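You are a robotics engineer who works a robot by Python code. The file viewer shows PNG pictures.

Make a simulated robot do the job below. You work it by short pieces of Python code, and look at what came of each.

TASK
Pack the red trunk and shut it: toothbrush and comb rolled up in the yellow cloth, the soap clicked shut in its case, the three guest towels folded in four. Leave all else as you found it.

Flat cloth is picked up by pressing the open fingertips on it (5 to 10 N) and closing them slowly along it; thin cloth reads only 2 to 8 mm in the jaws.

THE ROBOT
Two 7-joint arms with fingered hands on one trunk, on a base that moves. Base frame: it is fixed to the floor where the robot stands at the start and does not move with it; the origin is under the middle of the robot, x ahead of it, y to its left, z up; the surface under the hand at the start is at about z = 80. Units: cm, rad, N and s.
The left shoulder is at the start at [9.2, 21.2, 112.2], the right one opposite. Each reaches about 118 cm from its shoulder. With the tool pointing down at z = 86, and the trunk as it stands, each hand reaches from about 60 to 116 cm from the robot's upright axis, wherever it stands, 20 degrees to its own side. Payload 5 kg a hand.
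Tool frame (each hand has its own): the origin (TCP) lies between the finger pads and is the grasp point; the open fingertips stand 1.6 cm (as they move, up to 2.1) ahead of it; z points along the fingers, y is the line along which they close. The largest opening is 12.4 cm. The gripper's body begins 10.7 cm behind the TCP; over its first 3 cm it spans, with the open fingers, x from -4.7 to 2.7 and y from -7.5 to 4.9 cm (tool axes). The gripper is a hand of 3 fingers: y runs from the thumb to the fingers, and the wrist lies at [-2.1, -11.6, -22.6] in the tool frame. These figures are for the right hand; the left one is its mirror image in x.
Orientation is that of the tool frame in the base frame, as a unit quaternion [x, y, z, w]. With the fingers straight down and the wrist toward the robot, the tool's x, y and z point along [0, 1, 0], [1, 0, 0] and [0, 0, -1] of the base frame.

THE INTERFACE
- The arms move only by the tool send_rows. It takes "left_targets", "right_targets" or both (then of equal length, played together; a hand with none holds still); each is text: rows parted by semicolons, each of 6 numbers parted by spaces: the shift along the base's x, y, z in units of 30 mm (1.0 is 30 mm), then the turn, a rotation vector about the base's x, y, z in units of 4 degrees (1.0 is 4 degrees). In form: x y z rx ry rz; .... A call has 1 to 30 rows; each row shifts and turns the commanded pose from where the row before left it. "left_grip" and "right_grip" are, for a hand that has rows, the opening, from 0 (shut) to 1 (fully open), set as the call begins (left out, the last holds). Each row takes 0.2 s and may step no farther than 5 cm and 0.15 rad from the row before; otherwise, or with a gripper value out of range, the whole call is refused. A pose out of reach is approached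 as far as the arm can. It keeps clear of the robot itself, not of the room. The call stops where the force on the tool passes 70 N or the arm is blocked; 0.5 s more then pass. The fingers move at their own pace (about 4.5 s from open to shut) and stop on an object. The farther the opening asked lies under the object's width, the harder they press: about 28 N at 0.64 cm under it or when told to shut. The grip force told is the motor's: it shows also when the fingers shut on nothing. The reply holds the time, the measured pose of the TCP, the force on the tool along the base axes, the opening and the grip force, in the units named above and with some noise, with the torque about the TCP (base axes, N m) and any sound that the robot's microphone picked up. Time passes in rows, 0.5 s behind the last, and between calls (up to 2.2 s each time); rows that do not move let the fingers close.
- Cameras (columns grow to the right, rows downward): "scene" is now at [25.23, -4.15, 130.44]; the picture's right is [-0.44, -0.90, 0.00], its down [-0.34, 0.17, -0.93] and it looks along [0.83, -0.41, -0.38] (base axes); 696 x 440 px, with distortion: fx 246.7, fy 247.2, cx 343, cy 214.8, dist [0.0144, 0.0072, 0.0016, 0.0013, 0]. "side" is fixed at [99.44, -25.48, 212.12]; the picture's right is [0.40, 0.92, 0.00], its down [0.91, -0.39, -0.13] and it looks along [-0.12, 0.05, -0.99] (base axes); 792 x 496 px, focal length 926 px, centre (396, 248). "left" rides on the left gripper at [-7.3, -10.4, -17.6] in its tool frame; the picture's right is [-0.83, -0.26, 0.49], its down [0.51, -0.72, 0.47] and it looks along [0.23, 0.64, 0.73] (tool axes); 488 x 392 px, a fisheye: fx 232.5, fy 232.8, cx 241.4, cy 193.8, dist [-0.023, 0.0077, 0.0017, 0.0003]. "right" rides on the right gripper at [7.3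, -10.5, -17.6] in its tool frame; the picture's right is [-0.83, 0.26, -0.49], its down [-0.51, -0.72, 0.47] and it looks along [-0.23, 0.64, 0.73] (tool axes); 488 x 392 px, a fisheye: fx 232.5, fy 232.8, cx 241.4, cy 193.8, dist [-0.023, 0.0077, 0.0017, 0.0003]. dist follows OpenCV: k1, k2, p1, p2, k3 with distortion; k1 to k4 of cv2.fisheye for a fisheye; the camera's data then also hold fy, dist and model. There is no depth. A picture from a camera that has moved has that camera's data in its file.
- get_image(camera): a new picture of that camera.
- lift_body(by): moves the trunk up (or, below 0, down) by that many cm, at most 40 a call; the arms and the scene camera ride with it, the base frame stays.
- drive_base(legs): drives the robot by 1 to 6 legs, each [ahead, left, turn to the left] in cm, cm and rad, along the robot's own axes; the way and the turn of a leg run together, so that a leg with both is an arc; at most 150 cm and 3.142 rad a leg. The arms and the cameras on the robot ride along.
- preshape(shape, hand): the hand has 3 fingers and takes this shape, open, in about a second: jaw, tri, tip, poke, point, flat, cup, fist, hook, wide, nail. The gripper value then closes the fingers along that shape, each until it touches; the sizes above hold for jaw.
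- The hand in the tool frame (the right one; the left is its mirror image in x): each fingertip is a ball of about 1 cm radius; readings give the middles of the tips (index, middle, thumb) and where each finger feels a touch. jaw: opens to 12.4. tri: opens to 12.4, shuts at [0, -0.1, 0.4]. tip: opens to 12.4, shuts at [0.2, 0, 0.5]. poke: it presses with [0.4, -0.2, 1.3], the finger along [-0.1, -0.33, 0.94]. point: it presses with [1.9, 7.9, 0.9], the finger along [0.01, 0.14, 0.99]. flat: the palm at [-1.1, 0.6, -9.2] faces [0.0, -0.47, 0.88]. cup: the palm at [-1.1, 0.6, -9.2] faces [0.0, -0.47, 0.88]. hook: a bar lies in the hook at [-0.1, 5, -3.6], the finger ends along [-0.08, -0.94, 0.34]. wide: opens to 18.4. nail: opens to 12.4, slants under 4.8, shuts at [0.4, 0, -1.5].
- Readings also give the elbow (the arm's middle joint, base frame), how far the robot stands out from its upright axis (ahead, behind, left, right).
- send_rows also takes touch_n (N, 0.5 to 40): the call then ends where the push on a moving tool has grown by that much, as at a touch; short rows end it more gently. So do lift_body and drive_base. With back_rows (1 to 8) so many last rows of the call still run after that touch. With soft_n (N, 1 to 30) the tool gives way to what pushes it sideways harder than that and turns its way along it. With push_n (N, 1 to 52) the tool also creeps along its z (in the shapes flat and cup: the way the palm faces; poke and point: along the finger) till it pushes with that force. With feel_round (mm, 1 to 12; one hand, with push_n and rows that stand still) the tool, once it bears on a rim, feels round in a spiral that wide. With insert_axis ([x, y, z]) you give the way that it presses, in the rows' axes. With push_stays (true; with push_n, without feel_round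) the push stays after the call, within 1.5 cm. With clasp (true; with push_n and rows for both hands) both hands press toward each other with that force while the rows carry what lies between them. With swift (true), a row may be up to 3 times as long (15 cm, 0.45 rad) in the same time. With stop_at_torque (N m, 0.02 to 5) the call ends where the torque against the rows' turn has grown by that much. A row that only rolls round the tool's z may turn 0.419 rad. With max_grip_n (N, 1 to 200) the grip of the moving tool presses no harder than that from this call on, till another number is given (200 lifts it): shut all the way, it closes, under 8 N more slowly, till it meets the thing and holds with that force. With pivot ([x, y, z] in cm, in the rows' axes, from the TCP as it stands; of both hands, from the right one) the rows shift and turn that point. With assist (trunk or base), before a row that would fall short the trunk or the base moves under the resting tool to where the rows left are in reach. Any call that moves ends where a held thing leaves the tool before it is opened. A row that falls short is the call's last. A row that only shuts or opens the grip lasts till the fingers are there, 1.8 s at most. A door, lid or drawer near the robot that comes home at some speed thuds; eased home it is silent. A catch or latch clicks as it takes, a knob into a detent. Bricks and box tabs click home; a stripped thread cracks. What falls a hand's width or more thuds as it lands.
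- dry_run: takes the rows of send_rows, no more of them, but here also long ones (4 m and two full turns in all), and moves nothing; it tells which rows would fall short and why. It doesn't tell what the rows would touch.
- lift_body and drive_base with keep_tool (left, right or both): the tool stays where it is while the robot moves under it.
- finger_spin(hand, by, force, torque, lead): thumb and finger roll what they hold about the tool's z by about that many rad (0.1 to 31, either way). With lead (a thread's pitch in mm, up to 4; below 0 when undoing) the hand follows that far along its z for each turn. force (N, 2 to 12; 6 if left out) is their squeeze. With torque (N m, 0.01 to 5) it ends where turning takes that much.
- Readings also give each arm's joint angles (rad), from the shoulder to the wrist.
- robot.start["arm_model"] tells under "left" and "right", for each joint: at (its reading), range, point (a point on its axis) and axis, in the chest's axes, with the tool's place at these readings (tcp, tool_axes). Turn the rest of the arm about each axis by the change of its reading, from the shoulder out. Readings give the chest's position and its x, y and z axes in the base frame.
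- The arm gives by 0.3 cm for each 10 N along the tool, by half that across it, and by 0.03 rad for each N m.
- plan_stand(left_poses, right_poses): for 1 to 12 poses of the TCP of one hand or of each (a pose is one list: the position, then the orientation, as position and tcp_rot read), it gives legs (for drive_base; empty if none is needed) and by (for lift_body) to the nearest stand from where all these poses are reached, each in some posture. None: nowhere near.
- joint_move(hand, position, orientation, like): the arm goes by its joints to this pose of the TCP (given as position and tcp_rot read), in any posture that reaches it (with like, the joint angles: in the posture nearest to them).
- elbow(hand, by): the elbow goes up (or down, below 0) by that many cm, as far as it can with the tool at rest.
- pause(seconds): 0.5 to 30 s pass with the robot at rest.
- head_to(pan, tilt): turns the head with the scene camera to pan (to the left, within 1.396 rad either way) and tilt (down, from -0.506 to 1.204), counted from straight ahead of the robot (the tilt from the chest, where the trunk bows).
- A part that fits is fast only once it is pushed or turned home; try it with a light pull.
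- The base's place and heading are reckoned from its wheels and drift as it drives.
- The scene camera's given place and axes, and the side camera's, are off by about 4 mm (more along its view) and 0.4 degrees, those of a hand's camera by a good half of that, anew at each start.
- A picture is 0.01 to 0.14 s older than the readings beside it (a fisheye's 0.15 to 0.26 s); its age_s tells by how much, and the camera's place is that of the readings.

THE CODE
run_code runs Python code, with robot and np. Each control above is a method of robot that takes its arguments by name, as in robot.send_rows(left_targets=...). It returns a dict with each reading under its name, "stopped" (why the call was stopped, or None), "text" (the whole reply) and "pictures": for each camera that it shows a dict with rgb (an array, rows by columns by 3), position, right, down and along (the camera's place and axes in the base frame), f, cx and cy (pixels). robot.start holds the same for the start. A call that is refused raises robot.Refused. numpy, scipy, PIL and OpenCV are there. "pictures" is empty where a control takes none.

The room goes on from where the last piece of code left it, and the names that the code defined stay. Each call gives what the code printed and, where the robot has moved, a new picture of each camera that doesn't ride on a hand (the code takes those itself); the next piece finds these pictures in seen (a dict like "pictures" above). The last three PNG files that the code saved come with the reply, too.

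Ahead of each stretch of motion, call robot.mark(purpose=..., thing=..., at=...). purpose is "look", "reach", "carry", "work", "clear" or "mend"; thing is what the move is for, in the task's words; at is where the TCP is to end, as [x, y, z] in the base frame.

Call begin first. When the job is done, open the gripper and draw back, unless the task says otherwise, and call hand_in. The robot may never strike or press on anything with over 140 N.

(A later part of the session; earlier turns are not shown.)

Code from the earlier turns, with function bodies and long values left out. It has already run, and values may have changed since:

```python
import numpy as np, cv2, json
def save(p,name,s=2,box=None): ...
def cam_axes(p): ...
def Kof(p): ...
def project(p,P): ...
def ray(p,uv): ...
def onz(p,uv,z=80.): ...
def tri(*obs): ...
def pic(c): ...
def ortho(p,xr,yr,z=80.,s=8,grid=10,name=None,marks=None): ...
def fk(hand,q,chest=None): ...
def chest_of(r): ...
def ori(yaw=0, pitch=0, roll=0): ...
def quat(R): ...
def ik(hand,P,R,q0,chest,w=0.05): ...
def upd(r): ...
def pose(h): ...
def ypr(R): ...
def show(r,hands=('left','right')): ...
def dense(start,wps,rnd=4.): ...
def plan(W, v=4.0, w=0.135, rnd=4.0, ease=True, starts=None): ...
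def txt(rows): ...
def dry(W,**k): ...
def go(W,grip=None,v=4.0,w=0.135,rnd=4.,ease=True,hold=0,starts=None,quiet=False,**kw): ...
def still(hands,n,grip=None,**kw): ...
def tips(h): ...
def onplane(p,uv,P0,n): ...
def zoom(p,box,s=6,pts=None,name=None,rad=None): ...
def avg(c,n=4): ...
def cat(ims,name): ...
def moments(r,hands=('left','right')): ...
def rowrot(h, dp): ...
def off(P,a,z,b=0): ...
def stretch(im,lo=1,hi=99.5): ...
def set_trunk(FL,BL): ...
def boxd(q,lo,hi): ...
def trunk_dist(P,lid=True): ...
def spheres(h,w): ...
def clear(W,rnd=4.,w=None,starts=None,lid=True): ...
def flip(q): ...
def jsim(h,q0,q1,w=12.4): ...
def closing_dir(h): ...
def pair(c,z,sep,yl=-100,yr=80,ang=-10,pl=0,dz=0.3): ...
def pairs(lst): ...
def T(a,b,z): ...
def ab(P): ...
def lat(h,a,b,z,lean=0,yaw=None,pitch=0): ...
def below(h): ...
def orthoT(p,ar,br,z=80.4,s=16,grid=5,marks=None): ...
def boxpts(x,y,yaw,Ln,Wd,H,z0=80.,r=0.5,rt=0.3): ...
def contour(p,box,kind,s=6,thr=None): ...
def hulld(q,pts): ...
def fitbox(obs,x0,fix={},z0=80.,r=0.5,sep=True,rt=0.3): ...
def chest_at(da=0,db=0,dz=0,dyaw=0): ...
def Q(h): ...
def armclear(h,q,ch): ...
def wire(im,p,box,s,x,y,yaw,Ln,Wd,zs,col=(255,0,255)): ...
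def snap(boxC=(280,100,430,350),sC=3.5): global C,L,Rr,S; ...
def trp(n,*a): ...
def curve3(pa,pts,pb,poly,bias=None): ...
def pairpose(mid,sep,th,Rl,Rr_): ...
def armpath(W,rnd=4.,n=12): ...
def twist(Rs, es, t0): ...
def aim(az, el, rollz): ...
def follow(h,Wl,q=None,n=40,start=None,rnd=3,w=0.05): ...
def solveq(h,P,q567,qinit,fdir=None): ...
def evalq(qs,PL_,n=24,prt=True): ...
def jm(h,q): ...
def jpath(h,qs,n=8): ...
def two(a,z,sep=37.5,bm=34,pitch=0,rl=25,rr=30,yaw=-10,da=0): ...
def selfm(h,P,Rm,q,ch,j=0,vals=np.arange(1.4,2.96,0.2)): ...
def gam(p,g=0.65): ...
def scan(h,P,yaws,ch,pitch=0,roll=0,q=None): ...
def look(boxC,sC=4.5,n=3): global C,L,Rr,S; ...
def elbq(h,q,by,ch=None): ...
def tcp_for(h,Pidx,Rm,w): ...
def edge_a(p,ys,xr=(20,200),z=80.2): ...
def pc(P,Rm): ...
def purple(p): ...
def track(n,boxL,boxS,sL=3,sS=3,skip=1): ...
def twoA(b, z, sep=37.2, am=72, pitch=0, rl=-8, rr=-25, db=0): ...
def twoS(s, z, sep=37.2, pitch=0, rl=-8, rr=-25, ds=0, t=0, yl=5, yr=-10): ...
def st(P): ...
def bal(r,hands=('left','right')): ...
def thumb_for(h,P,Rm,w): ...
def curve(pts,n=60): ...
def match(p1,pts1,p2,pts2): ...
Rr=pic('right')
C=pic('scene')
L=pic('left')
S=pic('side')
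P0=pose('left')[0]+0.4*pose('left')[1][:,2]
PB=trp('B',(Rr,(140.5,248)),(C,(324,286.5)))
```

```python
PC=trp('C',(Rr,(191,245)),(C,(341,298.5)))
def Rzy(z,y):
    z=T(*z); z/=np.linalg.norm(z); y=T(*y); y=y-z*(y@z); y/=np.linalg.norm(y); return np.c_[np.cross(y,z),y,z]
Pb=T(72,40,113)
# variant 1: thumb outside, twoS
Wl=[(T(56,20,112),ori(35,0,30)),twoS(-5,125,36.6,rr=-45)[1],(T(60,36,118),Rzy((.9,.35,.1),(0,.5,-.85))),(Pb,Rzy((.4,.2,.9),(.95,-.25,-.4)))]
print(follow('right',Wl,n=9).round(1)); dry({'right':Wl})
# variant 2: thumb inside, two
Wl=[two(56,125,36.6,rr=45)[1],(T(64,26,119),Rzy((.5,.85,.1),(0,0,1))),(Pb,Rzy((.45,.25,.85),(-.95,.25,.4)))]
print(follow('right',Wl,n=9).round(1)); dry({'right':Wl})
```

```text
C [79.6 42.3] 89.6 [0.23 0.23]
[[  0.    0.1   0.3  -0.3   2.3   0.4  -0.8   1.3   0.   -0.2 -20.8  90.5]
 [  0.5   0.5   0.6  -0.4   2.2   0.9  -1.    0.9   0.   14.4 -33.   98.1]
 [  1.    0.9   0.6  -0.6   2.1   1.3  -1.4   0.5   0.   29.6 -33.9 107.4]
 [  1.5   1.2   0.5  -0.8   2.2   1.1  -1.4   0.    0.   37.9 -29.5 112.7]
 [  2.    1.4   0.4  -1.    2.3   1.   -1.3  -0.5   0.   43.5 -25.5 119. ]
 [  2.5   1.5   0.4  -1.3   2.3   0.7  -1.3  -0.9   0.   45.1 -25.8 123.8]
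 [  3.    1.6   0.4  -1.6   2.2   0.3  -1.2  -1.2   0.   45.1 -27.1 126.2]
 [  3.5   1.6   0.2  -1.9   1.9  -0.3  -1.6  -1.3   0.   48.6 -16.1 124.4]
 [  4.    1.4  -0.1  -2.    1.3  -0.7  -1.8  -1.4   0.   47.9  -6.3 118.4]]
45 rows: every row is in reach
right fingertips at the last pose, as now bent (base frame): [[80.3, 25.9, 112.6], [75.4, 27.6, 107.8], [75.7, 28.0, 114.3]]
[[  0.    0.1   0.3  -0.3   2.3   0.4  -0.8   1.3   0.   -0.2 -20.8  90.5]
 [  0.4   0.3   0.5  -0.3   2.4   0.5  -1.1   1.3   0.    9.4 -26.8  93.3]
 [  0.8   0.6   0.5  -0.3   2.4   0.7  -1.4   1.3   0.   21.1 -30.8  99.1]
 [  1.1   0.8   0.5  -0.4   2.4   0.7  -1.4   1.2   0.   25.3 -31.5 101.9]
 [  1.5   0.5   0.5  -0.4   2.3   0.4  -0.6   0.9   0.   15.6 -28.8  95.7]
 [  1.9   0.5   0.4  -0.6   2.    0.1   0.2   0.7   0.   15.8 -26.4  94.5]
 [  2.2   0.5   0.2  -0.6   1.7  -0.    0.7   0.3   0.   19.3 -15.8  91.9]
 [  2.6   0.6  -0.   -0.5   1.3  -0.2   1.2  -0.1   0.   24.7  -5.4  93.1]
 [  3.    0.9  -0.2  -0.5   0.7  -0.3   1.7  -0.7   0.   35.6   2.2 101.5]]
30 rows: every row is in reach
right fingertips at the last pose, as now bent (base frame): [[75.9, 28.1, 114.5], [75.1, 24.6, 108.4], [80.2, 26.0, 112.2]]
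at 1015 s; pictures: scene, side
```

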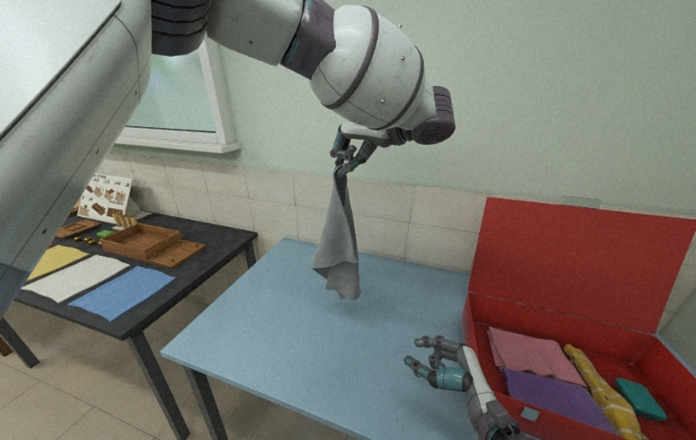

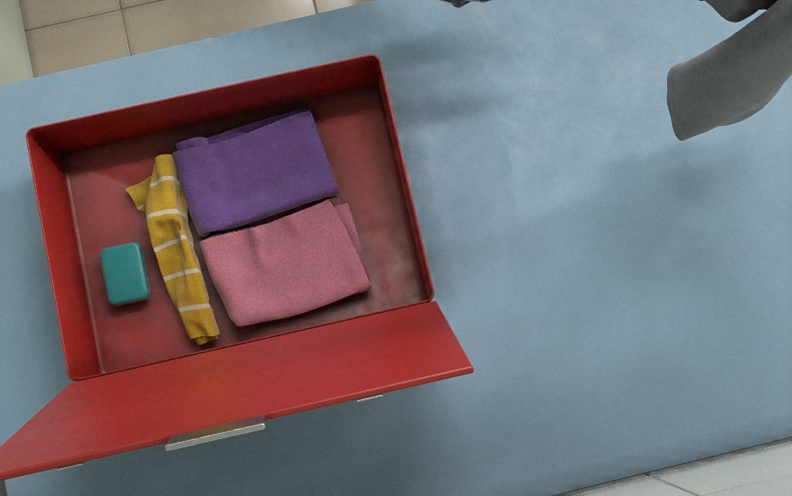

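```python
Hn=T(76,32,153); Rh=ori(72,30,0)
dB=Hn-T(76,41,138); Pt=T(72.0,43.6,102.5)+dB
Rg=Rzy((.52,.08,.85),(-.85,.27,.5))
Wr=[(T(56,19,107),Rzy((.55,.8,-.05),(.5,-.3,.8))),(T(58,26,111),Rzy((.75,.45,.45),(-.4,-.1,.9))),pc(Pt+T(-9,0,-2.3),Rg),pc(Pt+T(0,0,-2.3),Rg),pc(Pt,Rg)]
print(follow('right',Wr,n=8).round(1)); dry({'right':Wr}); print(clear({'right':Wr},w=4),armpath({'right':Wr}))
Wl=[(Hn,Rh),(T(72,36,147),ori(45,18,-5)),(T(66,44,138),ori(15,8,-15)),two(58,126,36.6,rl=28,rr=42)[0]]
print(follow('left',Wl,n=5).round(1)); dry({'left':Wl})
```

```text
[[  0.    0.1   0.3  -0.3   2.3   0.4  -0.8   1.3   0.   -0.2 -20.8  90.5]
 [  0.7   0.    0.3  -0.4   2.2   0.1  -0.1   1.1   0.   -3.7 -18.2  90.2]
 [  1.4   0.    0.1  -0.3   2.   -0.2   0.5   0.6   0.   -1.4  -7.7  88.3]
 [  2.1   0.2  -0.1  -0.3   1.7  -0.3   1.1   0.1   0.    7.2   1.4  88.7]
 [  2.8   0.4  -0.3  -0.3   1.3  -0.4   1.5  -0.4   0.   18.4   7.   92.3]
 [  3.6   0.6  -0.3  -0.2   1.1  -0.4   1.6  -0.6   0.   26.2   6.8  95.8]
 [  4.3   0.7  -0.3  -0.2   0.9  -0.4   1.6  -0.6   0.   30.1   6.1  98.1]
 [  5.    0.7  -0.3  -0.2   1.   -0.4   1.6  -0.6   0.   30.    6.3  98. ]]
26 rows: every row is in reach
right fingertips at the last pose, as now bent (base frame): [[74.9, 22.7, 118.9], [73.6, 20.3, 112.4], [78.9, 20.5, 116.2]]
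{'right': (4.4, 13, 2.44)} {'right': (3.0, np.float64(2.6), 0.0, [30.0, 7.0, 98.0], [0.7, -0.3, -0.1, 1.0, -0.5, 1.6, -0.5])}
[[  0.    2.5   0.2  -2.4   1.5   1.5  -1.9   2.2   0.   45.8  39.1 166.6]
 [  1.    2.6   0.1  -2.4   1.3   1.6  -2.    2.    0.   41.8  32.  170.7]
 [  2.    2.7   0.4  -2.2   1.8   1.5  -1.6   2.    0.   38.1  50.2 171.5]
 [  3.    2.8   1.   -2.3   2.1   1.3  -1.1   1.6   0.   31.6  72.3 158. ]
 [  4.    2.7   1.5  -2.3   2.1   1.7  -0.9   0.7   0.   21.8  82.2 140. ]]
19 rows: every row is in reach
left fingertips at the last pose, as now bent (base frame): [[66.8, 40.7, 125.7], [66.6, 45.9, 131.7], [65.5, 42.0, 125.4]]
at 1015 s; pictures: scene, side
```

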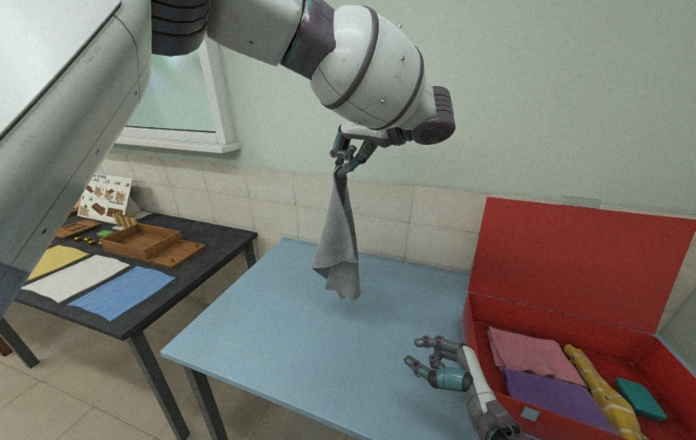

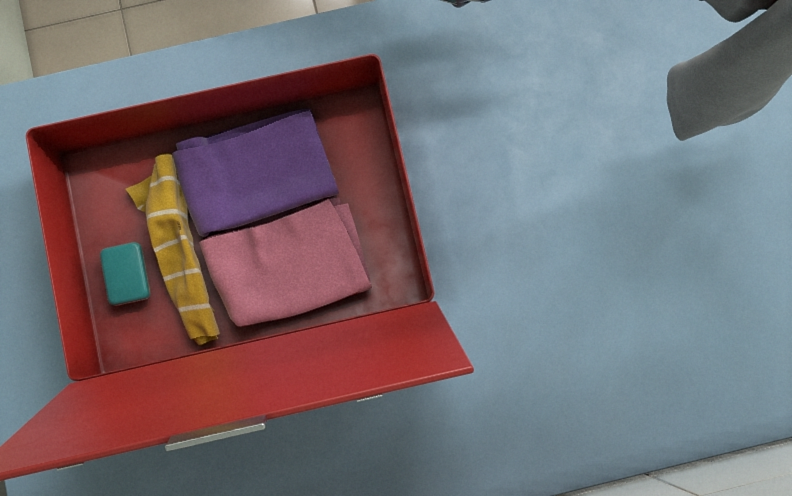

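```python
pl,Rl=pose('left')
W={'right':[(T(56,19,108),Wr[0][1]),(T(58,26,113),Wr[1][1]),pc(Pt+T(-8,0,-2.0),Rg)],'left':[(pl+(Hn-pl)/3,Rh),(pl+(Hn-pl)*2/3,Rh),(Hn,Rh)]}
d=dry(W,v=1.6,w=0.1); print(clear(W,w=4),armpath(W))
if 'every row' in d['text']:
    robot.mark(purpose='reach',thing='grey guest towel',at=Pt.round(1).tolist())
    r=go(W,v=1.6,w=0.1,grip={'right':4.2})
    show(robot.pause(seconds=4),('right',)); print(Q('left').round(2),Q('right').round(2))
    Rr=pic('right'); C=pic('scene'); L=pic('left'); S=pic('side')
    cat([cv2.resize(gam(Rr)['rgb'],None,fx=2.2,fy=2.2),zoom(gam(C),(310,170,420,320),5.7)],'a.png')
```

```text
30 rows: every row is in reach
left fingertips at the last pose, as now bent (base frame): [[81.0, 19.1, 152.9], [77.9, 15.1, 159.0], [79.6, 18.1, 152.4]]
right fingertips at the last pose, as now bent (base frame): [[67.1, 24.1, 116.9], [65.7, 21.6, 110.4], [71.0, 21.9, 114.2]]
{'right': (5.2, 13, 2.92), 'left': (36.6, 14, 0.0)} {'right': (3.7, np.float64(2.9), 0.0, [22.0, 9.0, 94.0], [0.5, -0.4, -0.2, 1.2, -0.5, 1.6, -0.5]), 'left': (39.3, np.float64(0.0), 0.0, [42.0, 31.0, 171.0], [2.6, 0.0, -2.4, 1.2, 1.6, -2.0, 2.0])}
t 1021.1 stopped: None
  right [68.77, 22.93, 115.21] ypr [ 152.5   28.8 -167. ] F [4.1, 1.6, 2.7] w 4.12 gf 0.0 elb [27.1, -5.59, 94.3]
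  left [80.36, 18.25, 152.96] ypr [72.  29.9 -0.1] F [-1.0, -0.3, -0.3] w 0.0 gf 20.1 elb [42.1, 31.41, 170.41]
  > left joints allow a turn about the tool's z of: [3.491, -0.175]
  > right joints allow a turn about the tool's z of: [4.538, -2.094]
t 1025.2 stopped: None
  right [68.77, 22.95, 115.25] ypr [ 152.5   28.8 -166.9] F [4.1, 1.7, 2.8] w 4.12 gf 0.1 elb [27.0, -5.59, 94.31]
  > left_mean force: [-1.08, -0.21, -0.17]
  > right_mean force: [4.06, 1.66, 2.8]
[ 2.63  0.05 -2.33  1.23  1.57 -2.01  1.96] [ 0.66 -0.02 -0.73  1.21  0.06  1.49 -0.9 ]
at 1025 s; pictures: scene, side, a.png
```

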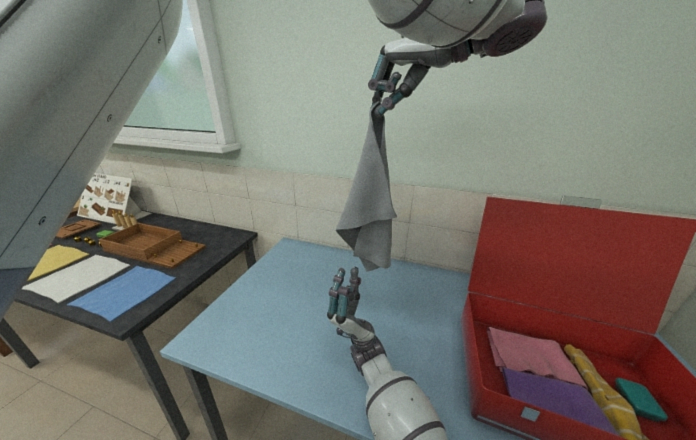

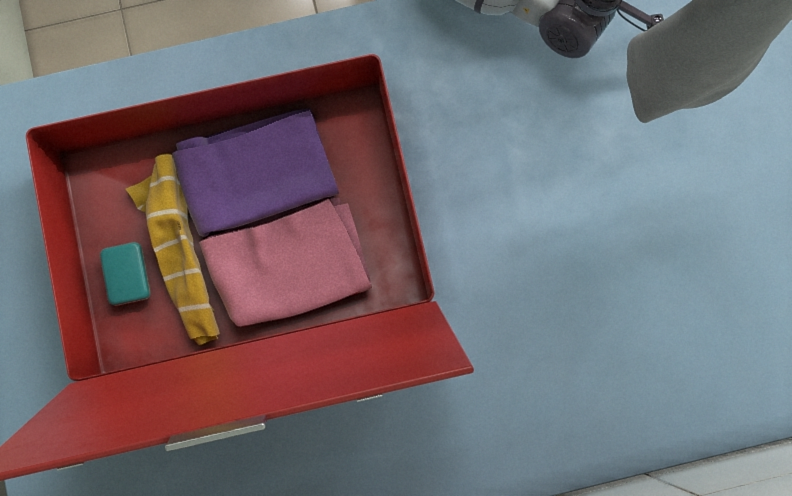

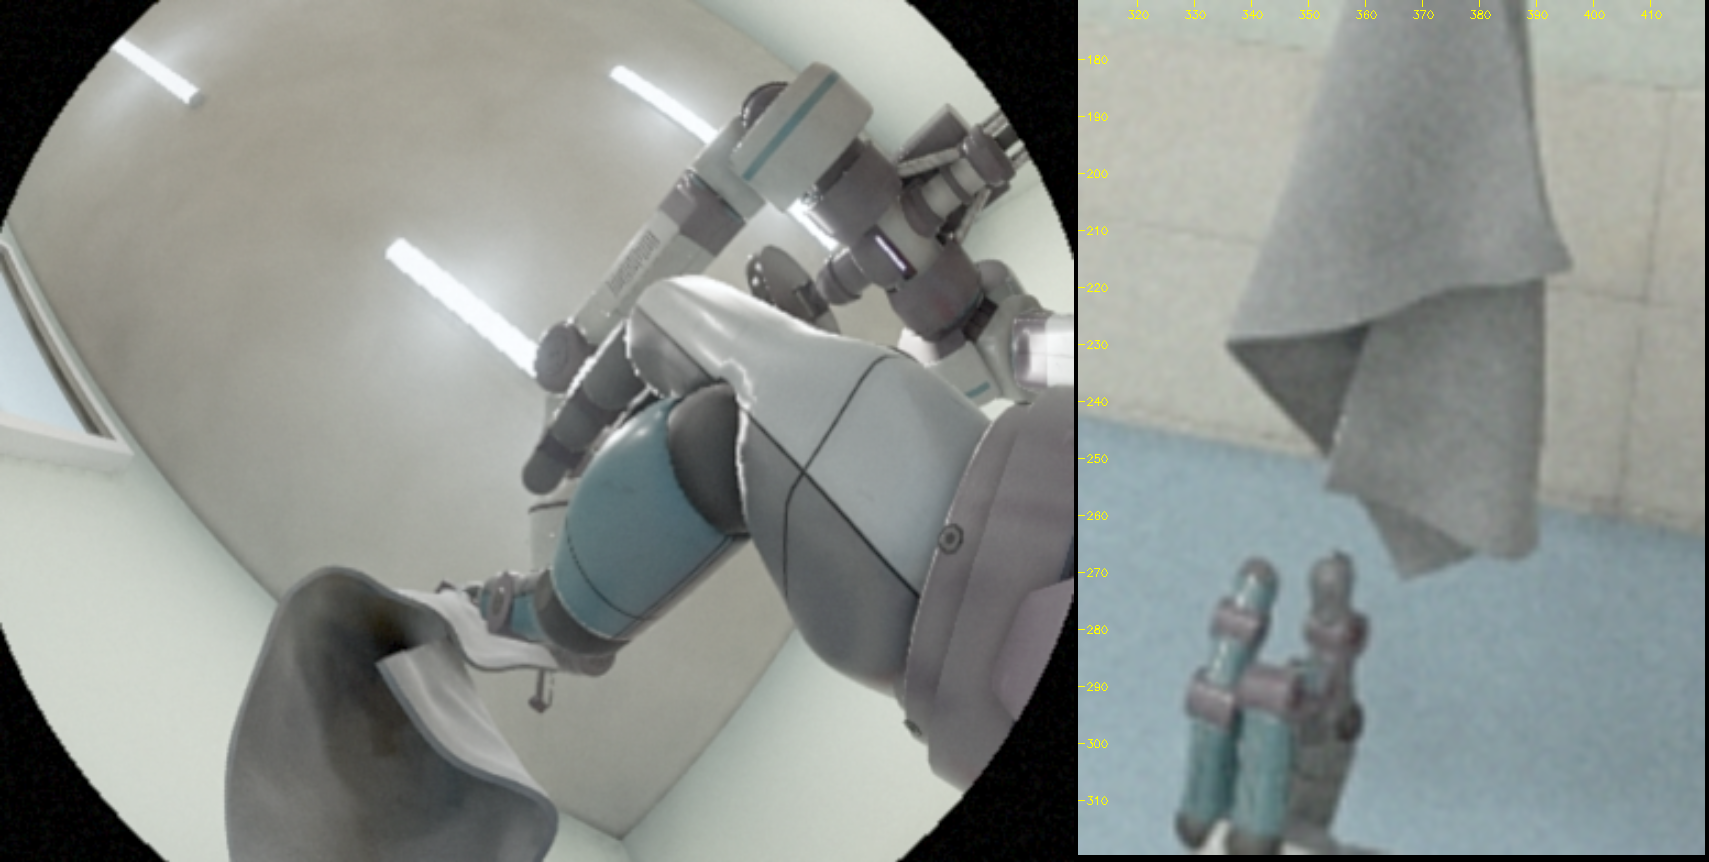

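```python
obs=[]
for k in range(4):
    rr_=pic('right'); c=pic('scene'); obs.append((c,rr_))
    for j in range(4): pic('side')
cat([np.r_[zoom(gam(rr_),(150,250,260,360),4),zoom(gam(c),(330,225,385,280),8)] for c,rr_ in obs],'a.png')
C,Rr=obs[-1]
cat([zoom(gam(Rr),(130,230,280,392),6),zoom(gam(C),(325,215,400,300),11)],'b.png')
print(project(C,tips('right')).round(1))
```

```text
[[342.3 270.9]
 [352.  295.9]
 [354.9 270.5]]
at 1025 s; pictures: a.png, b.png
```

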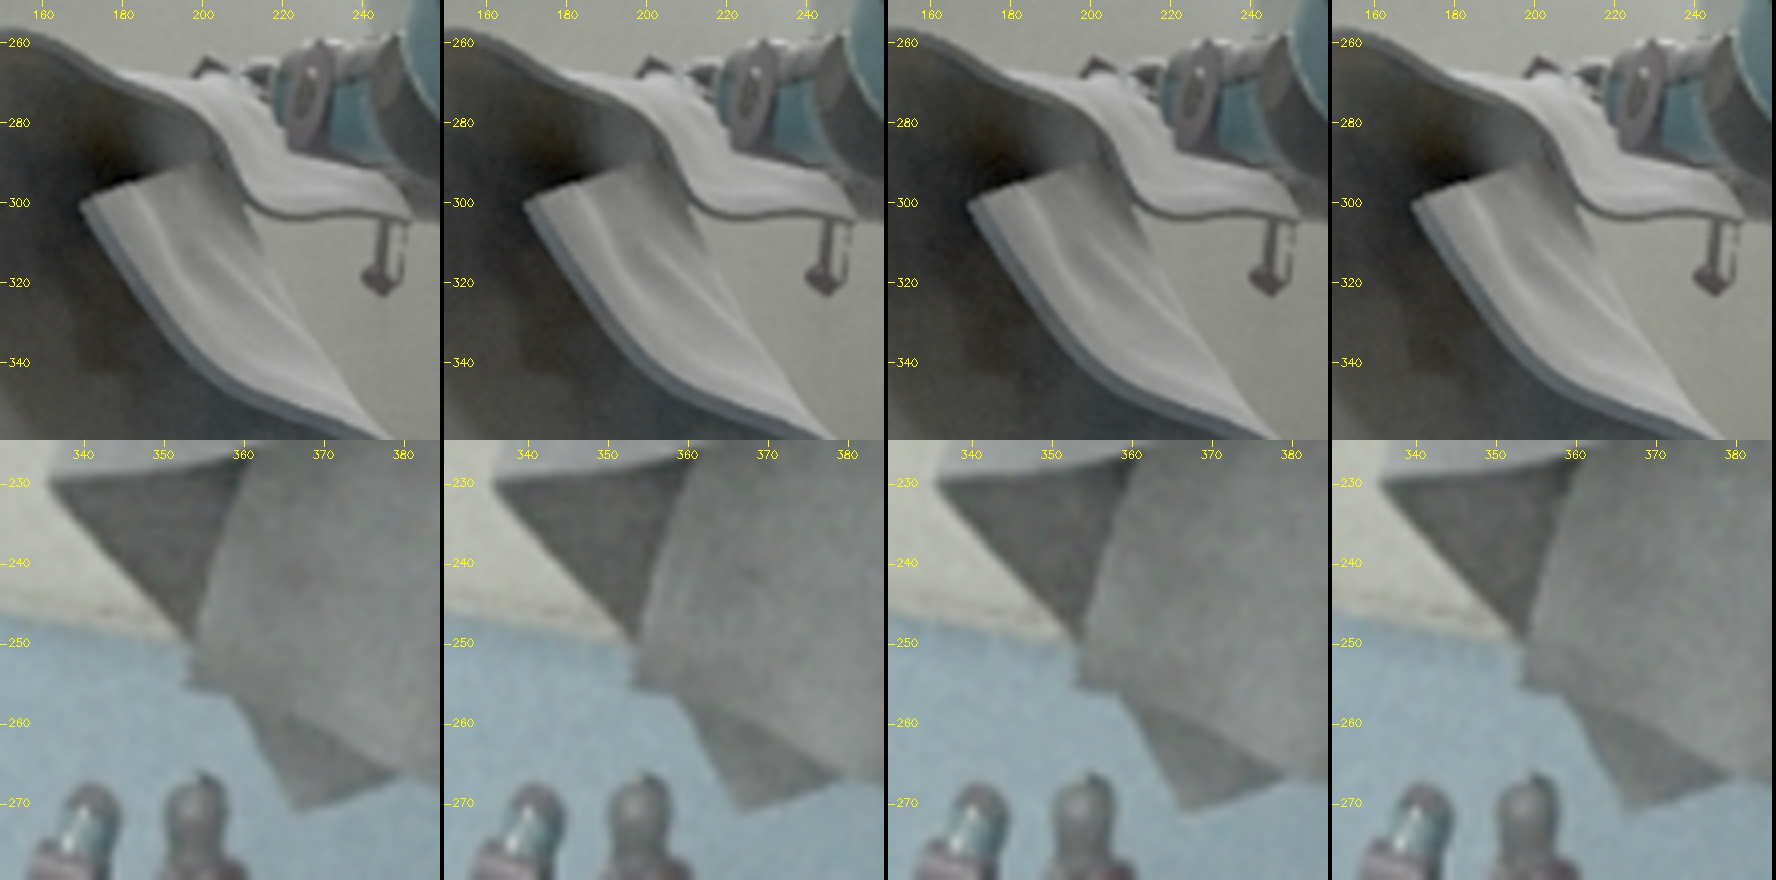

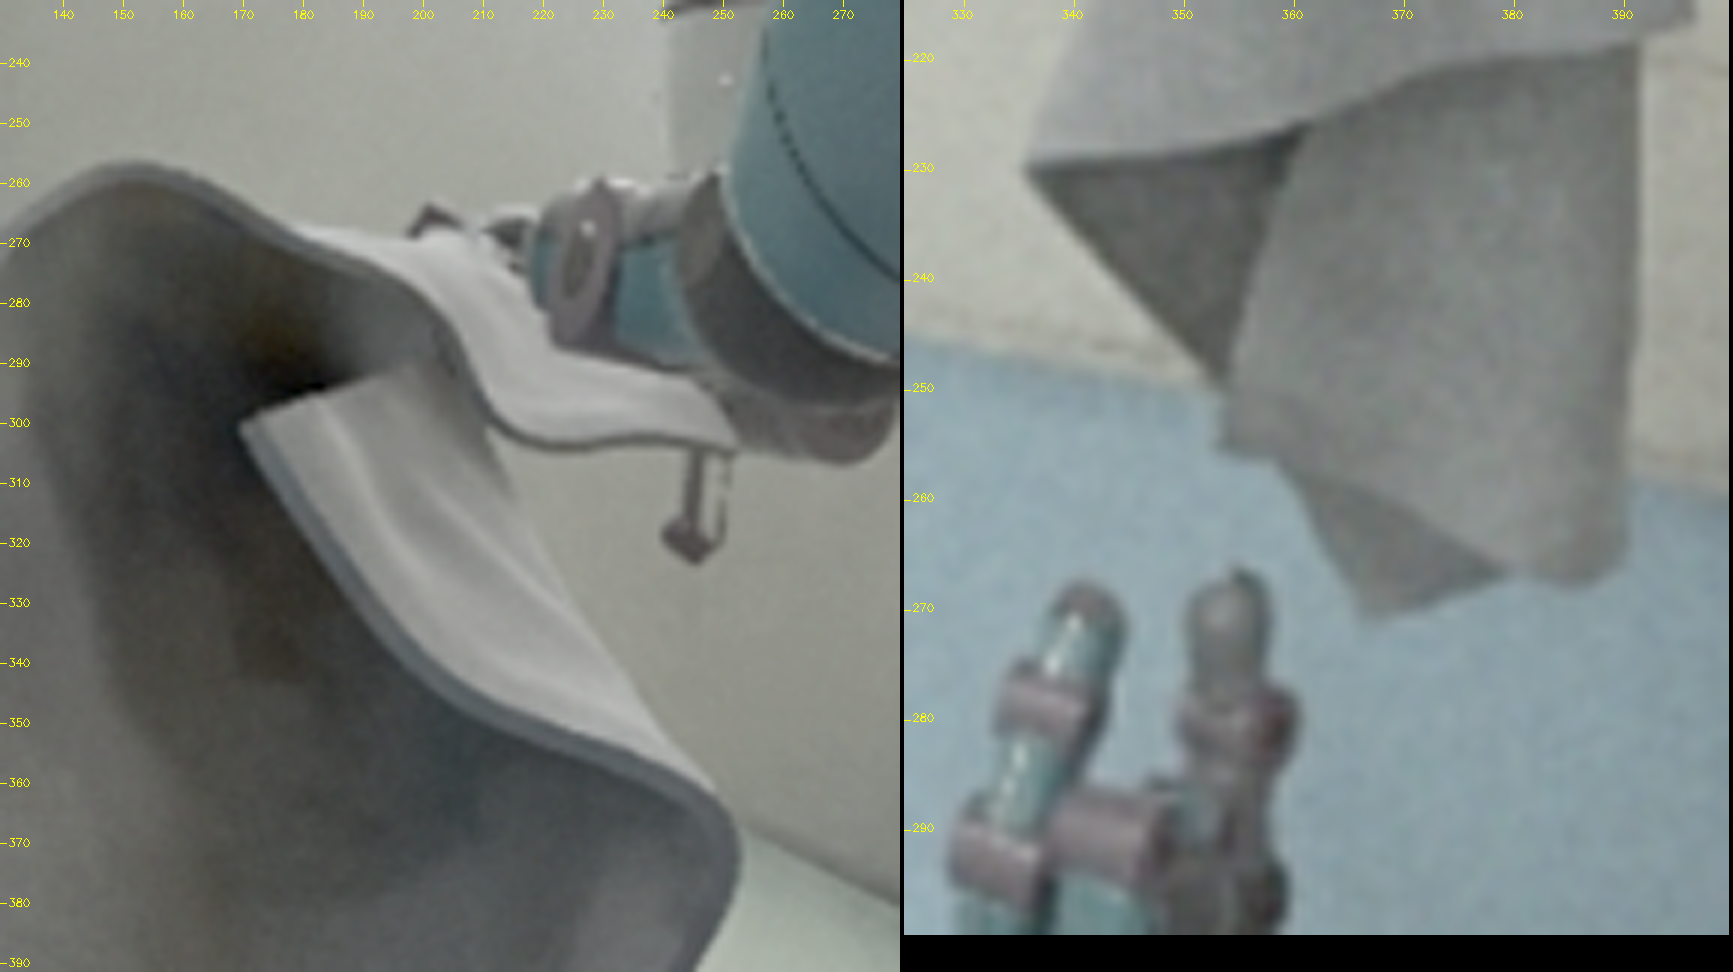

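```python
C2=dict(C); C2['cx']=C['cx']-1.3
P0=pose('left')[0]+0.4*pose('left')[1][:,2]
PB=trp('B',(Rr,(170.5,300.5)),(C2,(352.8,255.3))); print(np.linalg.norm(PB-P0))
print('short'); ES=match(Rr,[(174,307),(178,313),(183,321),(190,331),(200,342),(215,350.5),(235,358)],C2,[(352.8,255.3),(359,256.7),(367,260),(374,264),(380,266.5),(386,268)])
print('long'); EL=match(C2,[(353.5,252),(354.2,248),(355.5,242),(357.5,235)],Rr,[(170.5,300),(178,296.5),(186,294),(197,290)])
print('arch'); EO=match(C2,[(336,230),(345,229),(355,227.5),(364,224.5),(375,220.5),(395,217)],Rr,[(135,264),(152,258),(165,262),(180,270),(197,277),(206,289),(212,300),(225,304),(252,305)])
print([ (ab(t),t[2].round(1)) for t in tips('right')])
```

```text
B [72.5 36. ] 114.4 [0.27 0.27]
38.559754767250354
short
(174, 307) [353. 255.] [72.6 35.7] 114.3 [0. 0.] 38.6
(178, 313) [355. 256.] [72.8 35.1] 114.1 [0.01 0.01] 38.7
(183, 321) [358. 257.] [73.1 34.2] 113.9 [0.01 0.01] 38.9
(190, 331) [362. 258.] [73.3 33.2] 113.5 [0.01 0.01] 39.2
(200, 342) [366. 260.] [73.5 32. ] 113.1 [0.01 0.01] 39.6
(215, 350.5) [371. 262.] [73.2 30.5] 112.7 [0.01 0.01] 40.0
(235, 358) [377. 265.] [72.7 28.7] 112.5 [0.01 0.01] 40.4
long
(353.5, 252) [190. 292.] [71.1 35.2] 116.6 [0. 0.] 36.5
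(354.2, 248) [189. 293.] [71.5 35.1] 117.6 [0. 0.] 35.4
(355.5, 242) [190. 293.] [71.9 34.9] 119.4 [0. 0.] 33.6
(357.5, 235) [194. 291.] [72.1 34.4] 121.6 [0. 0.] 31.3
arch
(336, 230) [153. 258.] [72.3 40.8] 121.9 [0.02 0.02] 32.2
(345, 229) [176. 268.] [71.5 37.9] 123.1 [0.01 0.01] 30.4
(355, 227.5) [198. 278.] [71.  34.9] 124.4 [0.01 0.01] 28.8
(364, 224.5) [207. 291.] [71.8 32.7] 125.3 [0.02 0.02] 27.7
(375, 220.5) [220. 302.] [72.4 30. ] 126.7 [0.01 0.01] 26.3
(395, 217) [252. 305.] [70.3 24.8] 129.5 [0.08 0.08] 24.9
[(array([61.4, 35.4]), np.float64(117.2)), (array([61. , 32.7]), np.float64(110.4)), (array([66.6, 33.7]), np.float64(113.9))]
at 1025 s; pictures: none, as the robot has not moved
```

```python
Rg=Rzy((.5,.16,.85),(-.86,-.12,.5)); Pt=T(72.6,33.9,115.65)
W={'right':[pc(T(66,33.7,114.0),Rg),pc(T(72.5,33.9,113.5),Rg),pc(Pt,Rg)]}
d=dry(W,v=1.1,w=0.07,rnd=1); print(clear(W,w=4),armpath(W))
if 'every row' in d['text']:
    r=go(W,v=1.1,w=0.07,rnd=1,hold=1)
    Rr=pic('right'); C=pic('scene'); tp=tips('right')
    cat([zoom(gam(Rr),(170,180,310,320),6.5),zoom(gam(C),(325,215,400,300),11,pts=tp)],'b.png')
```

```text
15 rows: every row is in reach
right fingertips at the last pose, as now bent (base frame): [[74.8, 21.0, 117.3], [74.7, 19.1, 110.4], [80.1, 20.7, 113.9]]
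{'right': (2.8, 13, 1.84)} {'right': (1.3, np.float64(1.6), 0.0, [36.0, -1.0, 102.0], [0.9, -0.1, -0.7, 0.8, 0.3, 1.8, -0.5])}
t 1028.8 stopped: None
  right [77.23, 20.76, 115.25] ypr [ 177.6   31.4 -174.5] F [4.0, 1.5, 2.7] w 4.12 gf 0.0 elb [39.52, -5.29, 104.5]
  > right joints allow a turn about the tool's z of: [4.014, -2.967]
at 1029 s; pictures: scene, side, b.png
```

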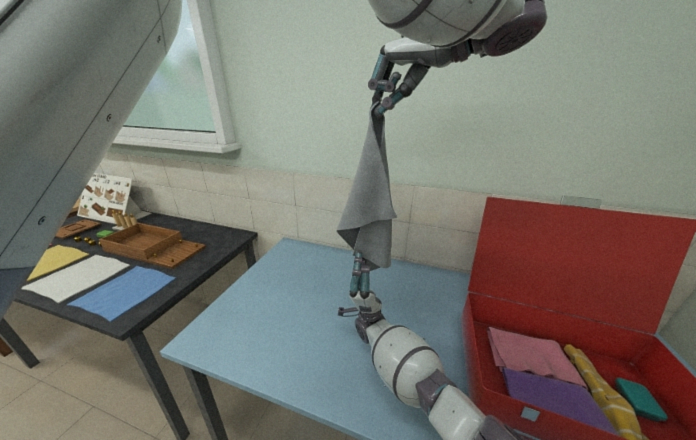

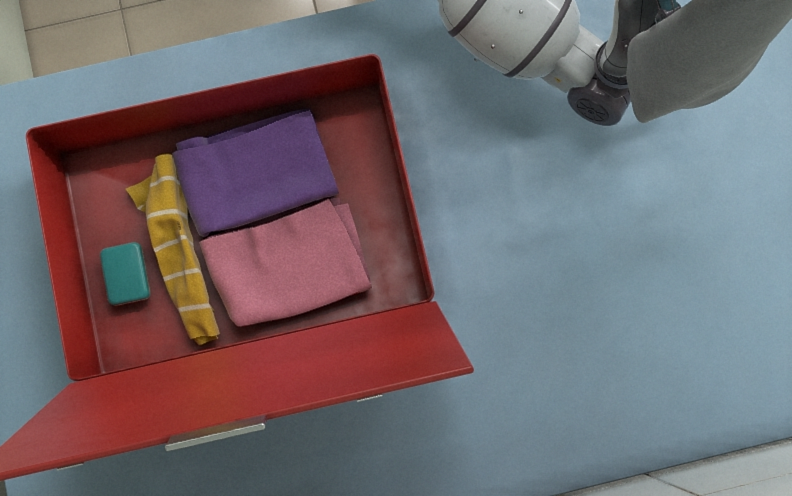

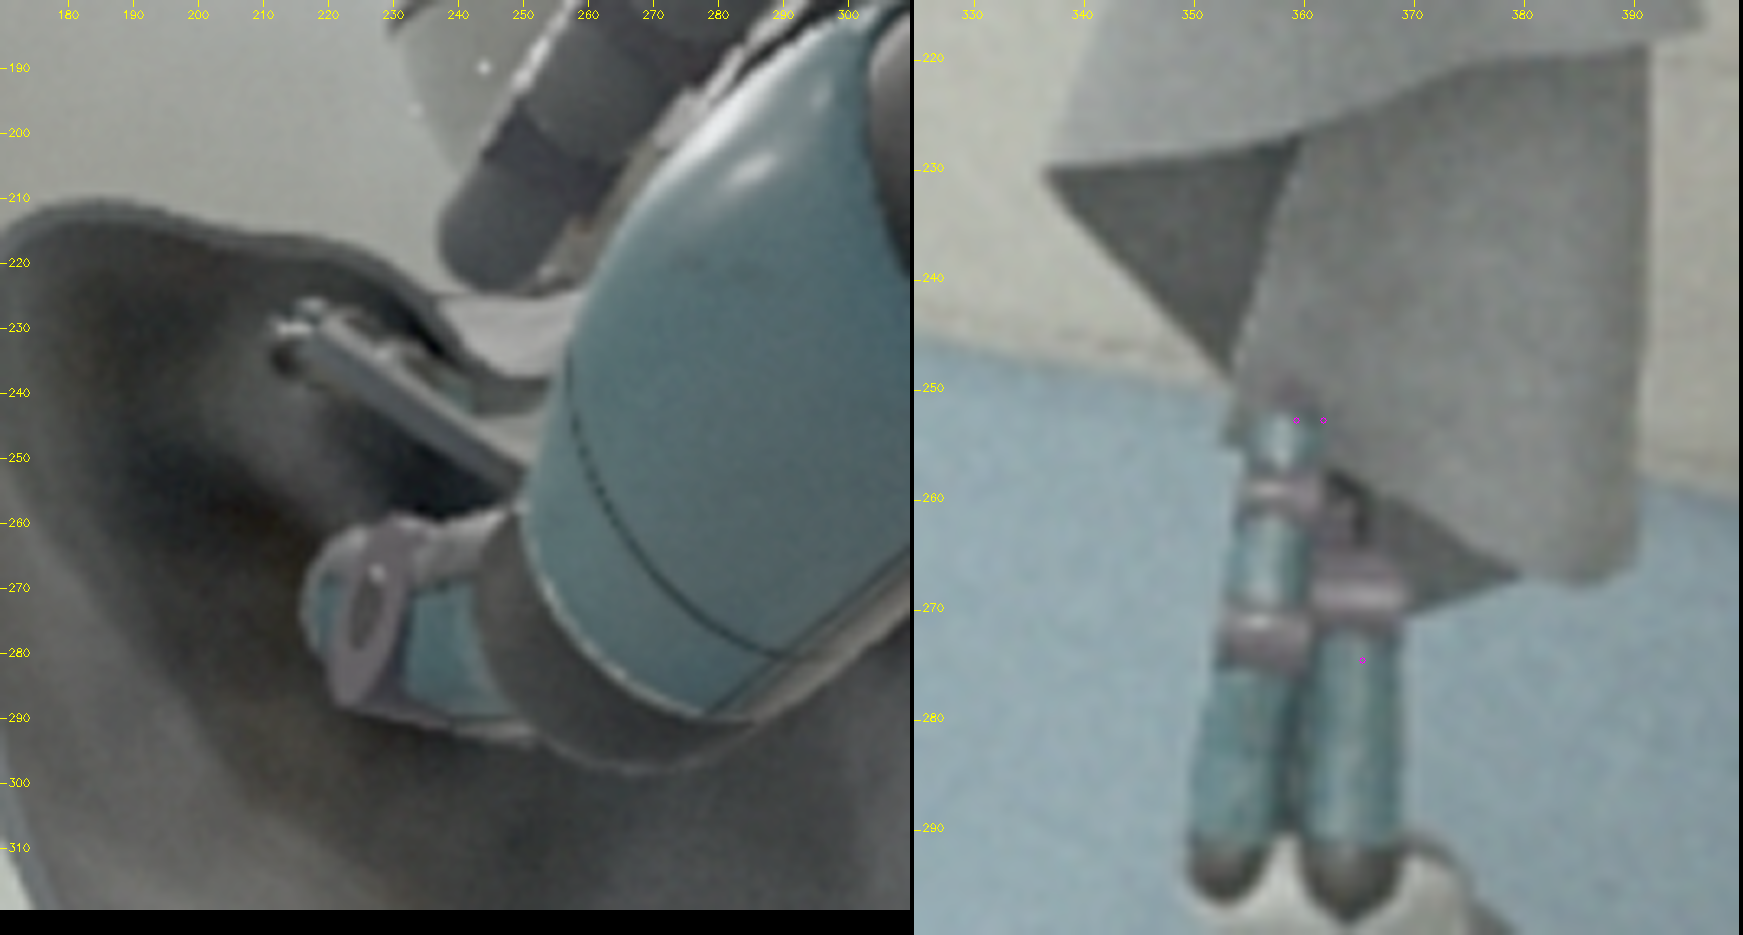

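```python
trp('B',(Rr,(215,230.5)),(obs[-1][1],(170.5,300.5)))
r=go({'right':[pc(Pt+T(0,0,0.5),Rg)]},v=0.3,ease=False,hold=8,grip={'right':0},max_grip_n=20)
Rr=pic('right'); C=pic('scene'); tp=tips('right')
cat([zoom(gam(Rr),(170,180,310,320),6.5),zoom(gam(C),(325,215,400,300),11,pts=tp)],'b.png')
W=pairs([((T(73,34,150),ori(52,22,-3)),(T(66,27,116),Rzy((.62,.42,.66),(-.6,-.25,.75)))),
         ((T(68,40,143),ori(28,12,-10)),(T(61,20,117),Rzy((.55,.8,.15),(-.1,-.1,1)))),
         ((T(62,47,134),ori(6,4,-20)),(T(58,16.5,121),Rzy((.25,.9,-.35),(.7,.05,.7)))),
         two(56,126,36.4,bm=34,rl=28,rr=42)])
pL,_=dense(pose('left'),W['left']); pR,_=dense(pose('right'),W['right']); print(np.linalg.norm(pL-pR,axis=1)[::25].round(1))
d=dry(W,v=2.2,w=0.1); print(clear(W,w=0),armpath(W))
for h in W: print(follow(h,W[h],n=9).round(1))
```

```text
B [72.4 36.5] 114.6 [0.27 0.27]
t 1031.4 stopped: None
  right [77.14, 20.73, 115.78] ypr [ 178.    31.4 -175.1] F [4.0, 1.4, 2.6] w 0.0 gf 19.8 elb [39.97, -5.82, 105.3]
  > left_mean force: [-1.24, 0.04, -0.27]
  > right_mean force: [4.0, 1.46, 2.56]
  > right joints allow a turn about the tool's z of: [4.014, -2.967]
[37.5 36.7 36.1 35.6 35.1 34.3 33.6 33.3 32.9 32.5 32.4 32.5 32.9 33.4 34.1 35.1 36.4]
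31 rows: every row is in reach
left fingertips at the last pose, as now bent (base frame): [[64.9, 40.9, 125.7], [64.6, 46.2, 131.7], [63.6, 42.2, 125.5]]
right fingertips at the last pose, as now bent (base frame): [[58.5, 6.5, 126.3], [56.4, 0.6, 130.5], [56.6, 6.4, 126.1]]
{'left': (41.5, 14, 0.0), 'right': (5.2, 13, 0.0)} {'left': (45.9, np.float64(0.0), 0.0, [20.0, 83.0, 138.0], [2.7, 1.5, -2.4, 2.1, 1.7, -0.9, 0.7]), 'right': (3.7, np.float64(0.0), 0.0, [25.0, -42.0, 159.0], [2.6, 0.8, -2.5, 2.3, 2.8, 0.2, 0.2])}
[[  0.    2.6   0.   -2.4   1.2   1.6  -2.    2.    0.   41.5  30.9 170.9]
 [  0.5   2.7   0.2  -2.3   1.4   1.6  -1.8   2.    0.   39.8  37.2 172.8]
 [  1.    2.7   0.3  -2.3   1.6   1.5  -1.7   2.    0.   38.3  43.8 173.2]
 [  1.5   2.8   0.5  -2.2   1.8   1.4  -1.5   1.9   0.   36.5  53.6 171.2]
 [  2.    2.8   0.7  -2.2   2.    1.4  -1.3   1.8   0.   34.3  63.1 166.6]
 [  2.5   2.8   1.   -2.3   2.1   1.3  -1.2   1.6   0.   31.2  71.7 159.4]
 [  3.    2.8   1.2  -2.3   2.2   1.4  -1.    1.3   0.   27.2  78.  150.8]
 [  3.5   2.8   1.4  -2.3   2.2   1.5  -0.9   1.    0.   23.7  81.1 144.2]
 [  4.    2.7   1.5  -2.3   2.1   1.7  -0.9   0.7   0.   20.2  82.7 138.5]]
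[[  0.    1.   -0.   -1.2   0.8   0.7   1.9  -0.7   0.   40.   -5.8 105.3]
 [  0.5   1.    0.2  -1.2   1.1   0.7   1.7  -0.6   0.   36.2 -15.5 102.6]
 [  1.    0.9   0.4  -1.3   1.4   0.8   1.5  -0.5   0.   32.6 -23.3 102.4]
 [  1.5   0.9   0.6  -1.3   1.7   1.    1.2  -0.4   0.   28.4 -33.3 105.9]
 [  2.    1.    0.8  -1.4   1.9   1.1   1.   -0.2   0.   24.6 -41.4 112.1]
 [  2.5   1.1   1.   -1.4   2.2   1.5   0.7  -0.2   0.   20.9 -46.2 117.2]
 [  3.    1.3   1.1  -1.5   2.3   2.2   0.4  -0.3   0.   19.7 -49.7 125.7]
 [  3.5   2.4   0.9  -2.4   2.4   2.8   0.6  -0.2   0.   23.8 -46.4 151.3]
 [  4.    2.6   0.8  -2.5   2.3   2.8   0.2   0.2   8.8  24.7 -42.1 159. ]]
at 1032 s; pictures: scene, side, b.png
```

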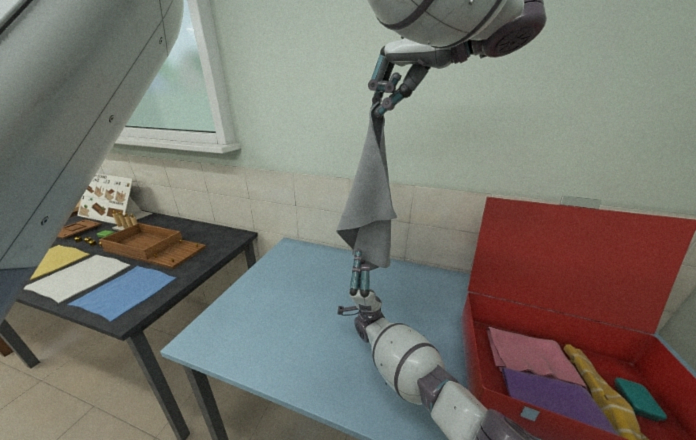

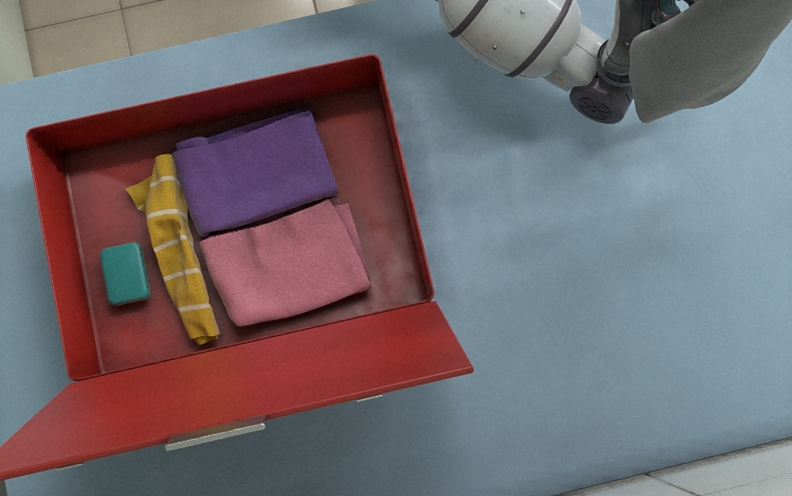

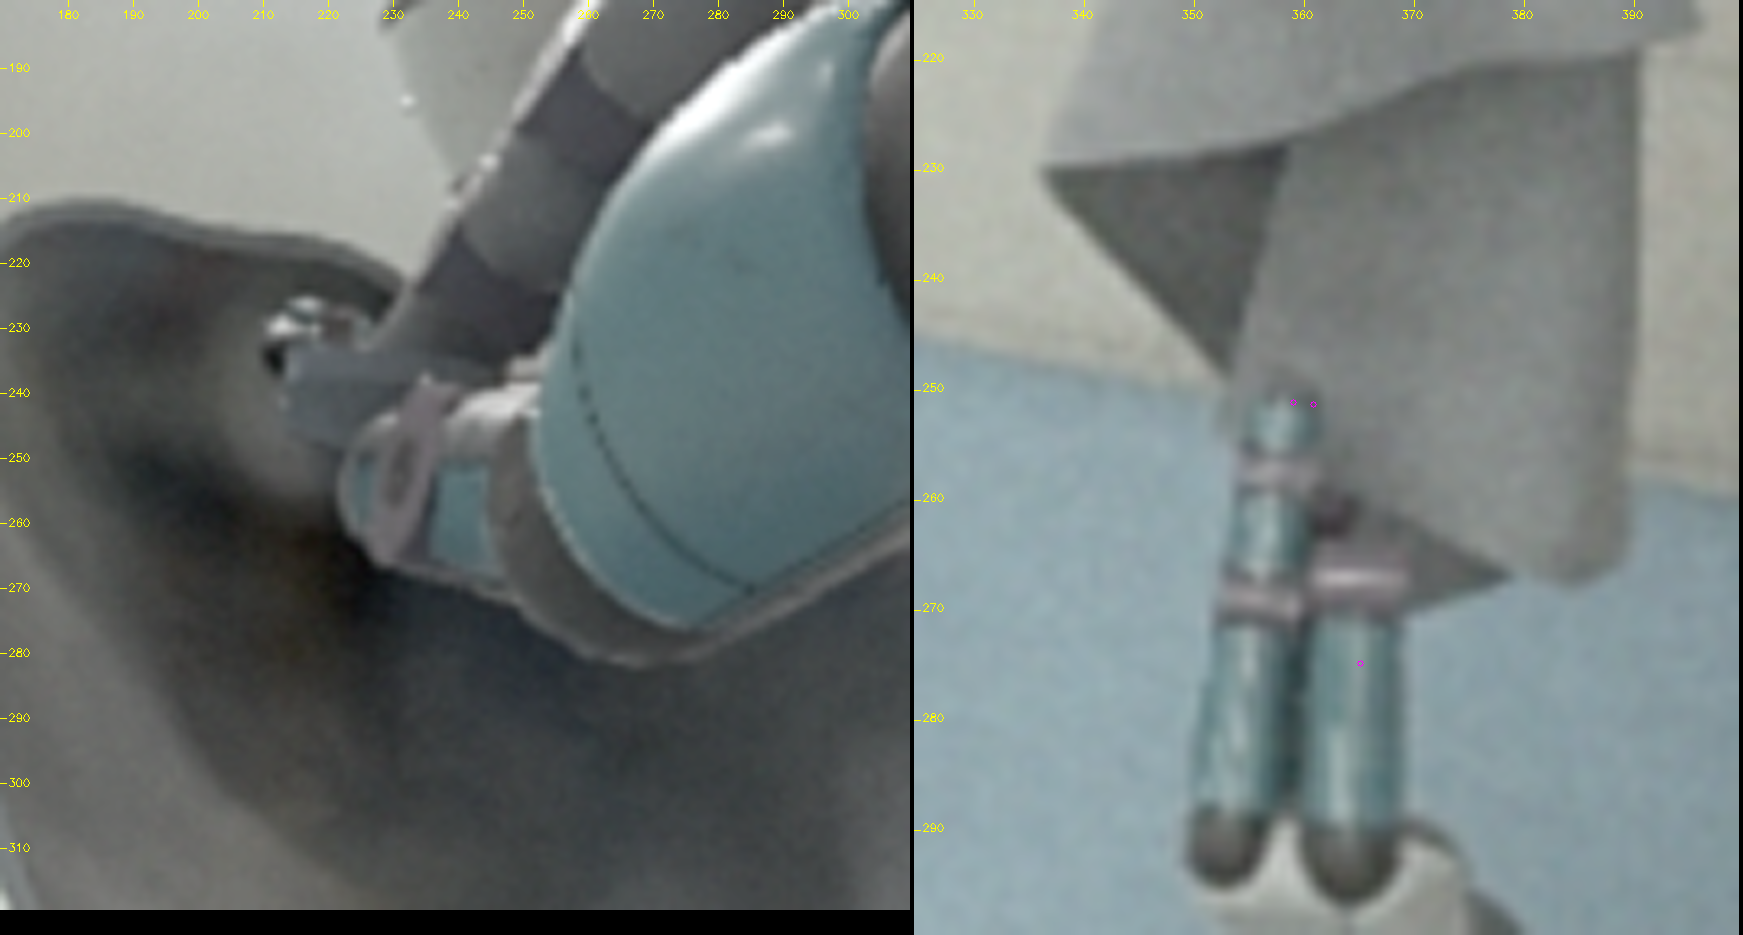

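```python
CH=chest_at(); q0=Q('right'); print(q0.round(2))
Pf,Rf=two(58,124,36.4,bm=34,rl=28,rr=42)[1]
qf,e=ik('right',Pf,Rf,np.array([0.9,0.55,-0.5,2.3,0.8,-1.3,1.1]),CH); print(qf.round(2),e)
for s in np.linspace(0,1,9):
    q=q0+(qf-q0)*s; p,Rm,pts,_=fk('right',q,CH)
    print(round(s,2),ab(p),p[2].round(1),'z',ab(Rm[:,2]*10),(Rm[2,2]*10).round(1),'y',ab(Rm[:,1]*10),(Rm[2,1]*10).round(1),'wrist',ab(pts[5]),pts[5][2].round(0))
```

```text
[ 1.04 -0.04 -1.19  0.76  0.67  1.88 -0.65]
[ 0.93  0.59 -0.45  2.34  0.9  -1.54  1.36] 0.00029106194918876433
0.0 [72.4 33.9] 115.8 z [5.  1.6] 8.5 y [-8.4 -1.2] 5.2 wrist [71.2 29.7] 91.0
0.12 [78.  36.6] 119.2 z [6.5 4. ] 6.5 y [-6.3 -1.9] 7.5 wrist [71.6 27.8] 96.0
0.25 [81.6 38. ] 122.0 z [6.8 6.2] 3.9 y [-3.4 -2.1] 9.2 wrist [71.6 24.8] 103.0
0.38 [82.7 38. ] 124.2 z [6.1 7.8] 1.3 y [ 0.  -1.7] 9.9 wrist [70.7 21. ] 110.0
0.5 [81.2 36.6] 125.9 z [4.6 8.8] -1.0 y [ 3.3 -0.6] 9.4 wrist [68.7 16.5] 117.0
0.62 [77.4 33.8] 126.9 z [2.9 9.1] -3.1 y [6.2 0.7] 7.8 wrist [65.3 11.7] 124.0
0.75 [71.8 29.5] 127.0 z [1.4 8.7] -4.7 y [8.3 1.6] 5.4 wrist [60.3  7. ] 130.0
0.88 [65.2 23.5] 126.0 z [0.3 7.9] -6.2 y [9.6 1.6] 2.5 wrist [54.   2.7] 135.0
1.0 [58.  15.8] 124.3 z [-0.   6.7] -7.4 y [10. -0.] -0.0 wrist [46.4 -0.9] 140.0
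at 1032 s; pictures: none, as the robot has not moved
```

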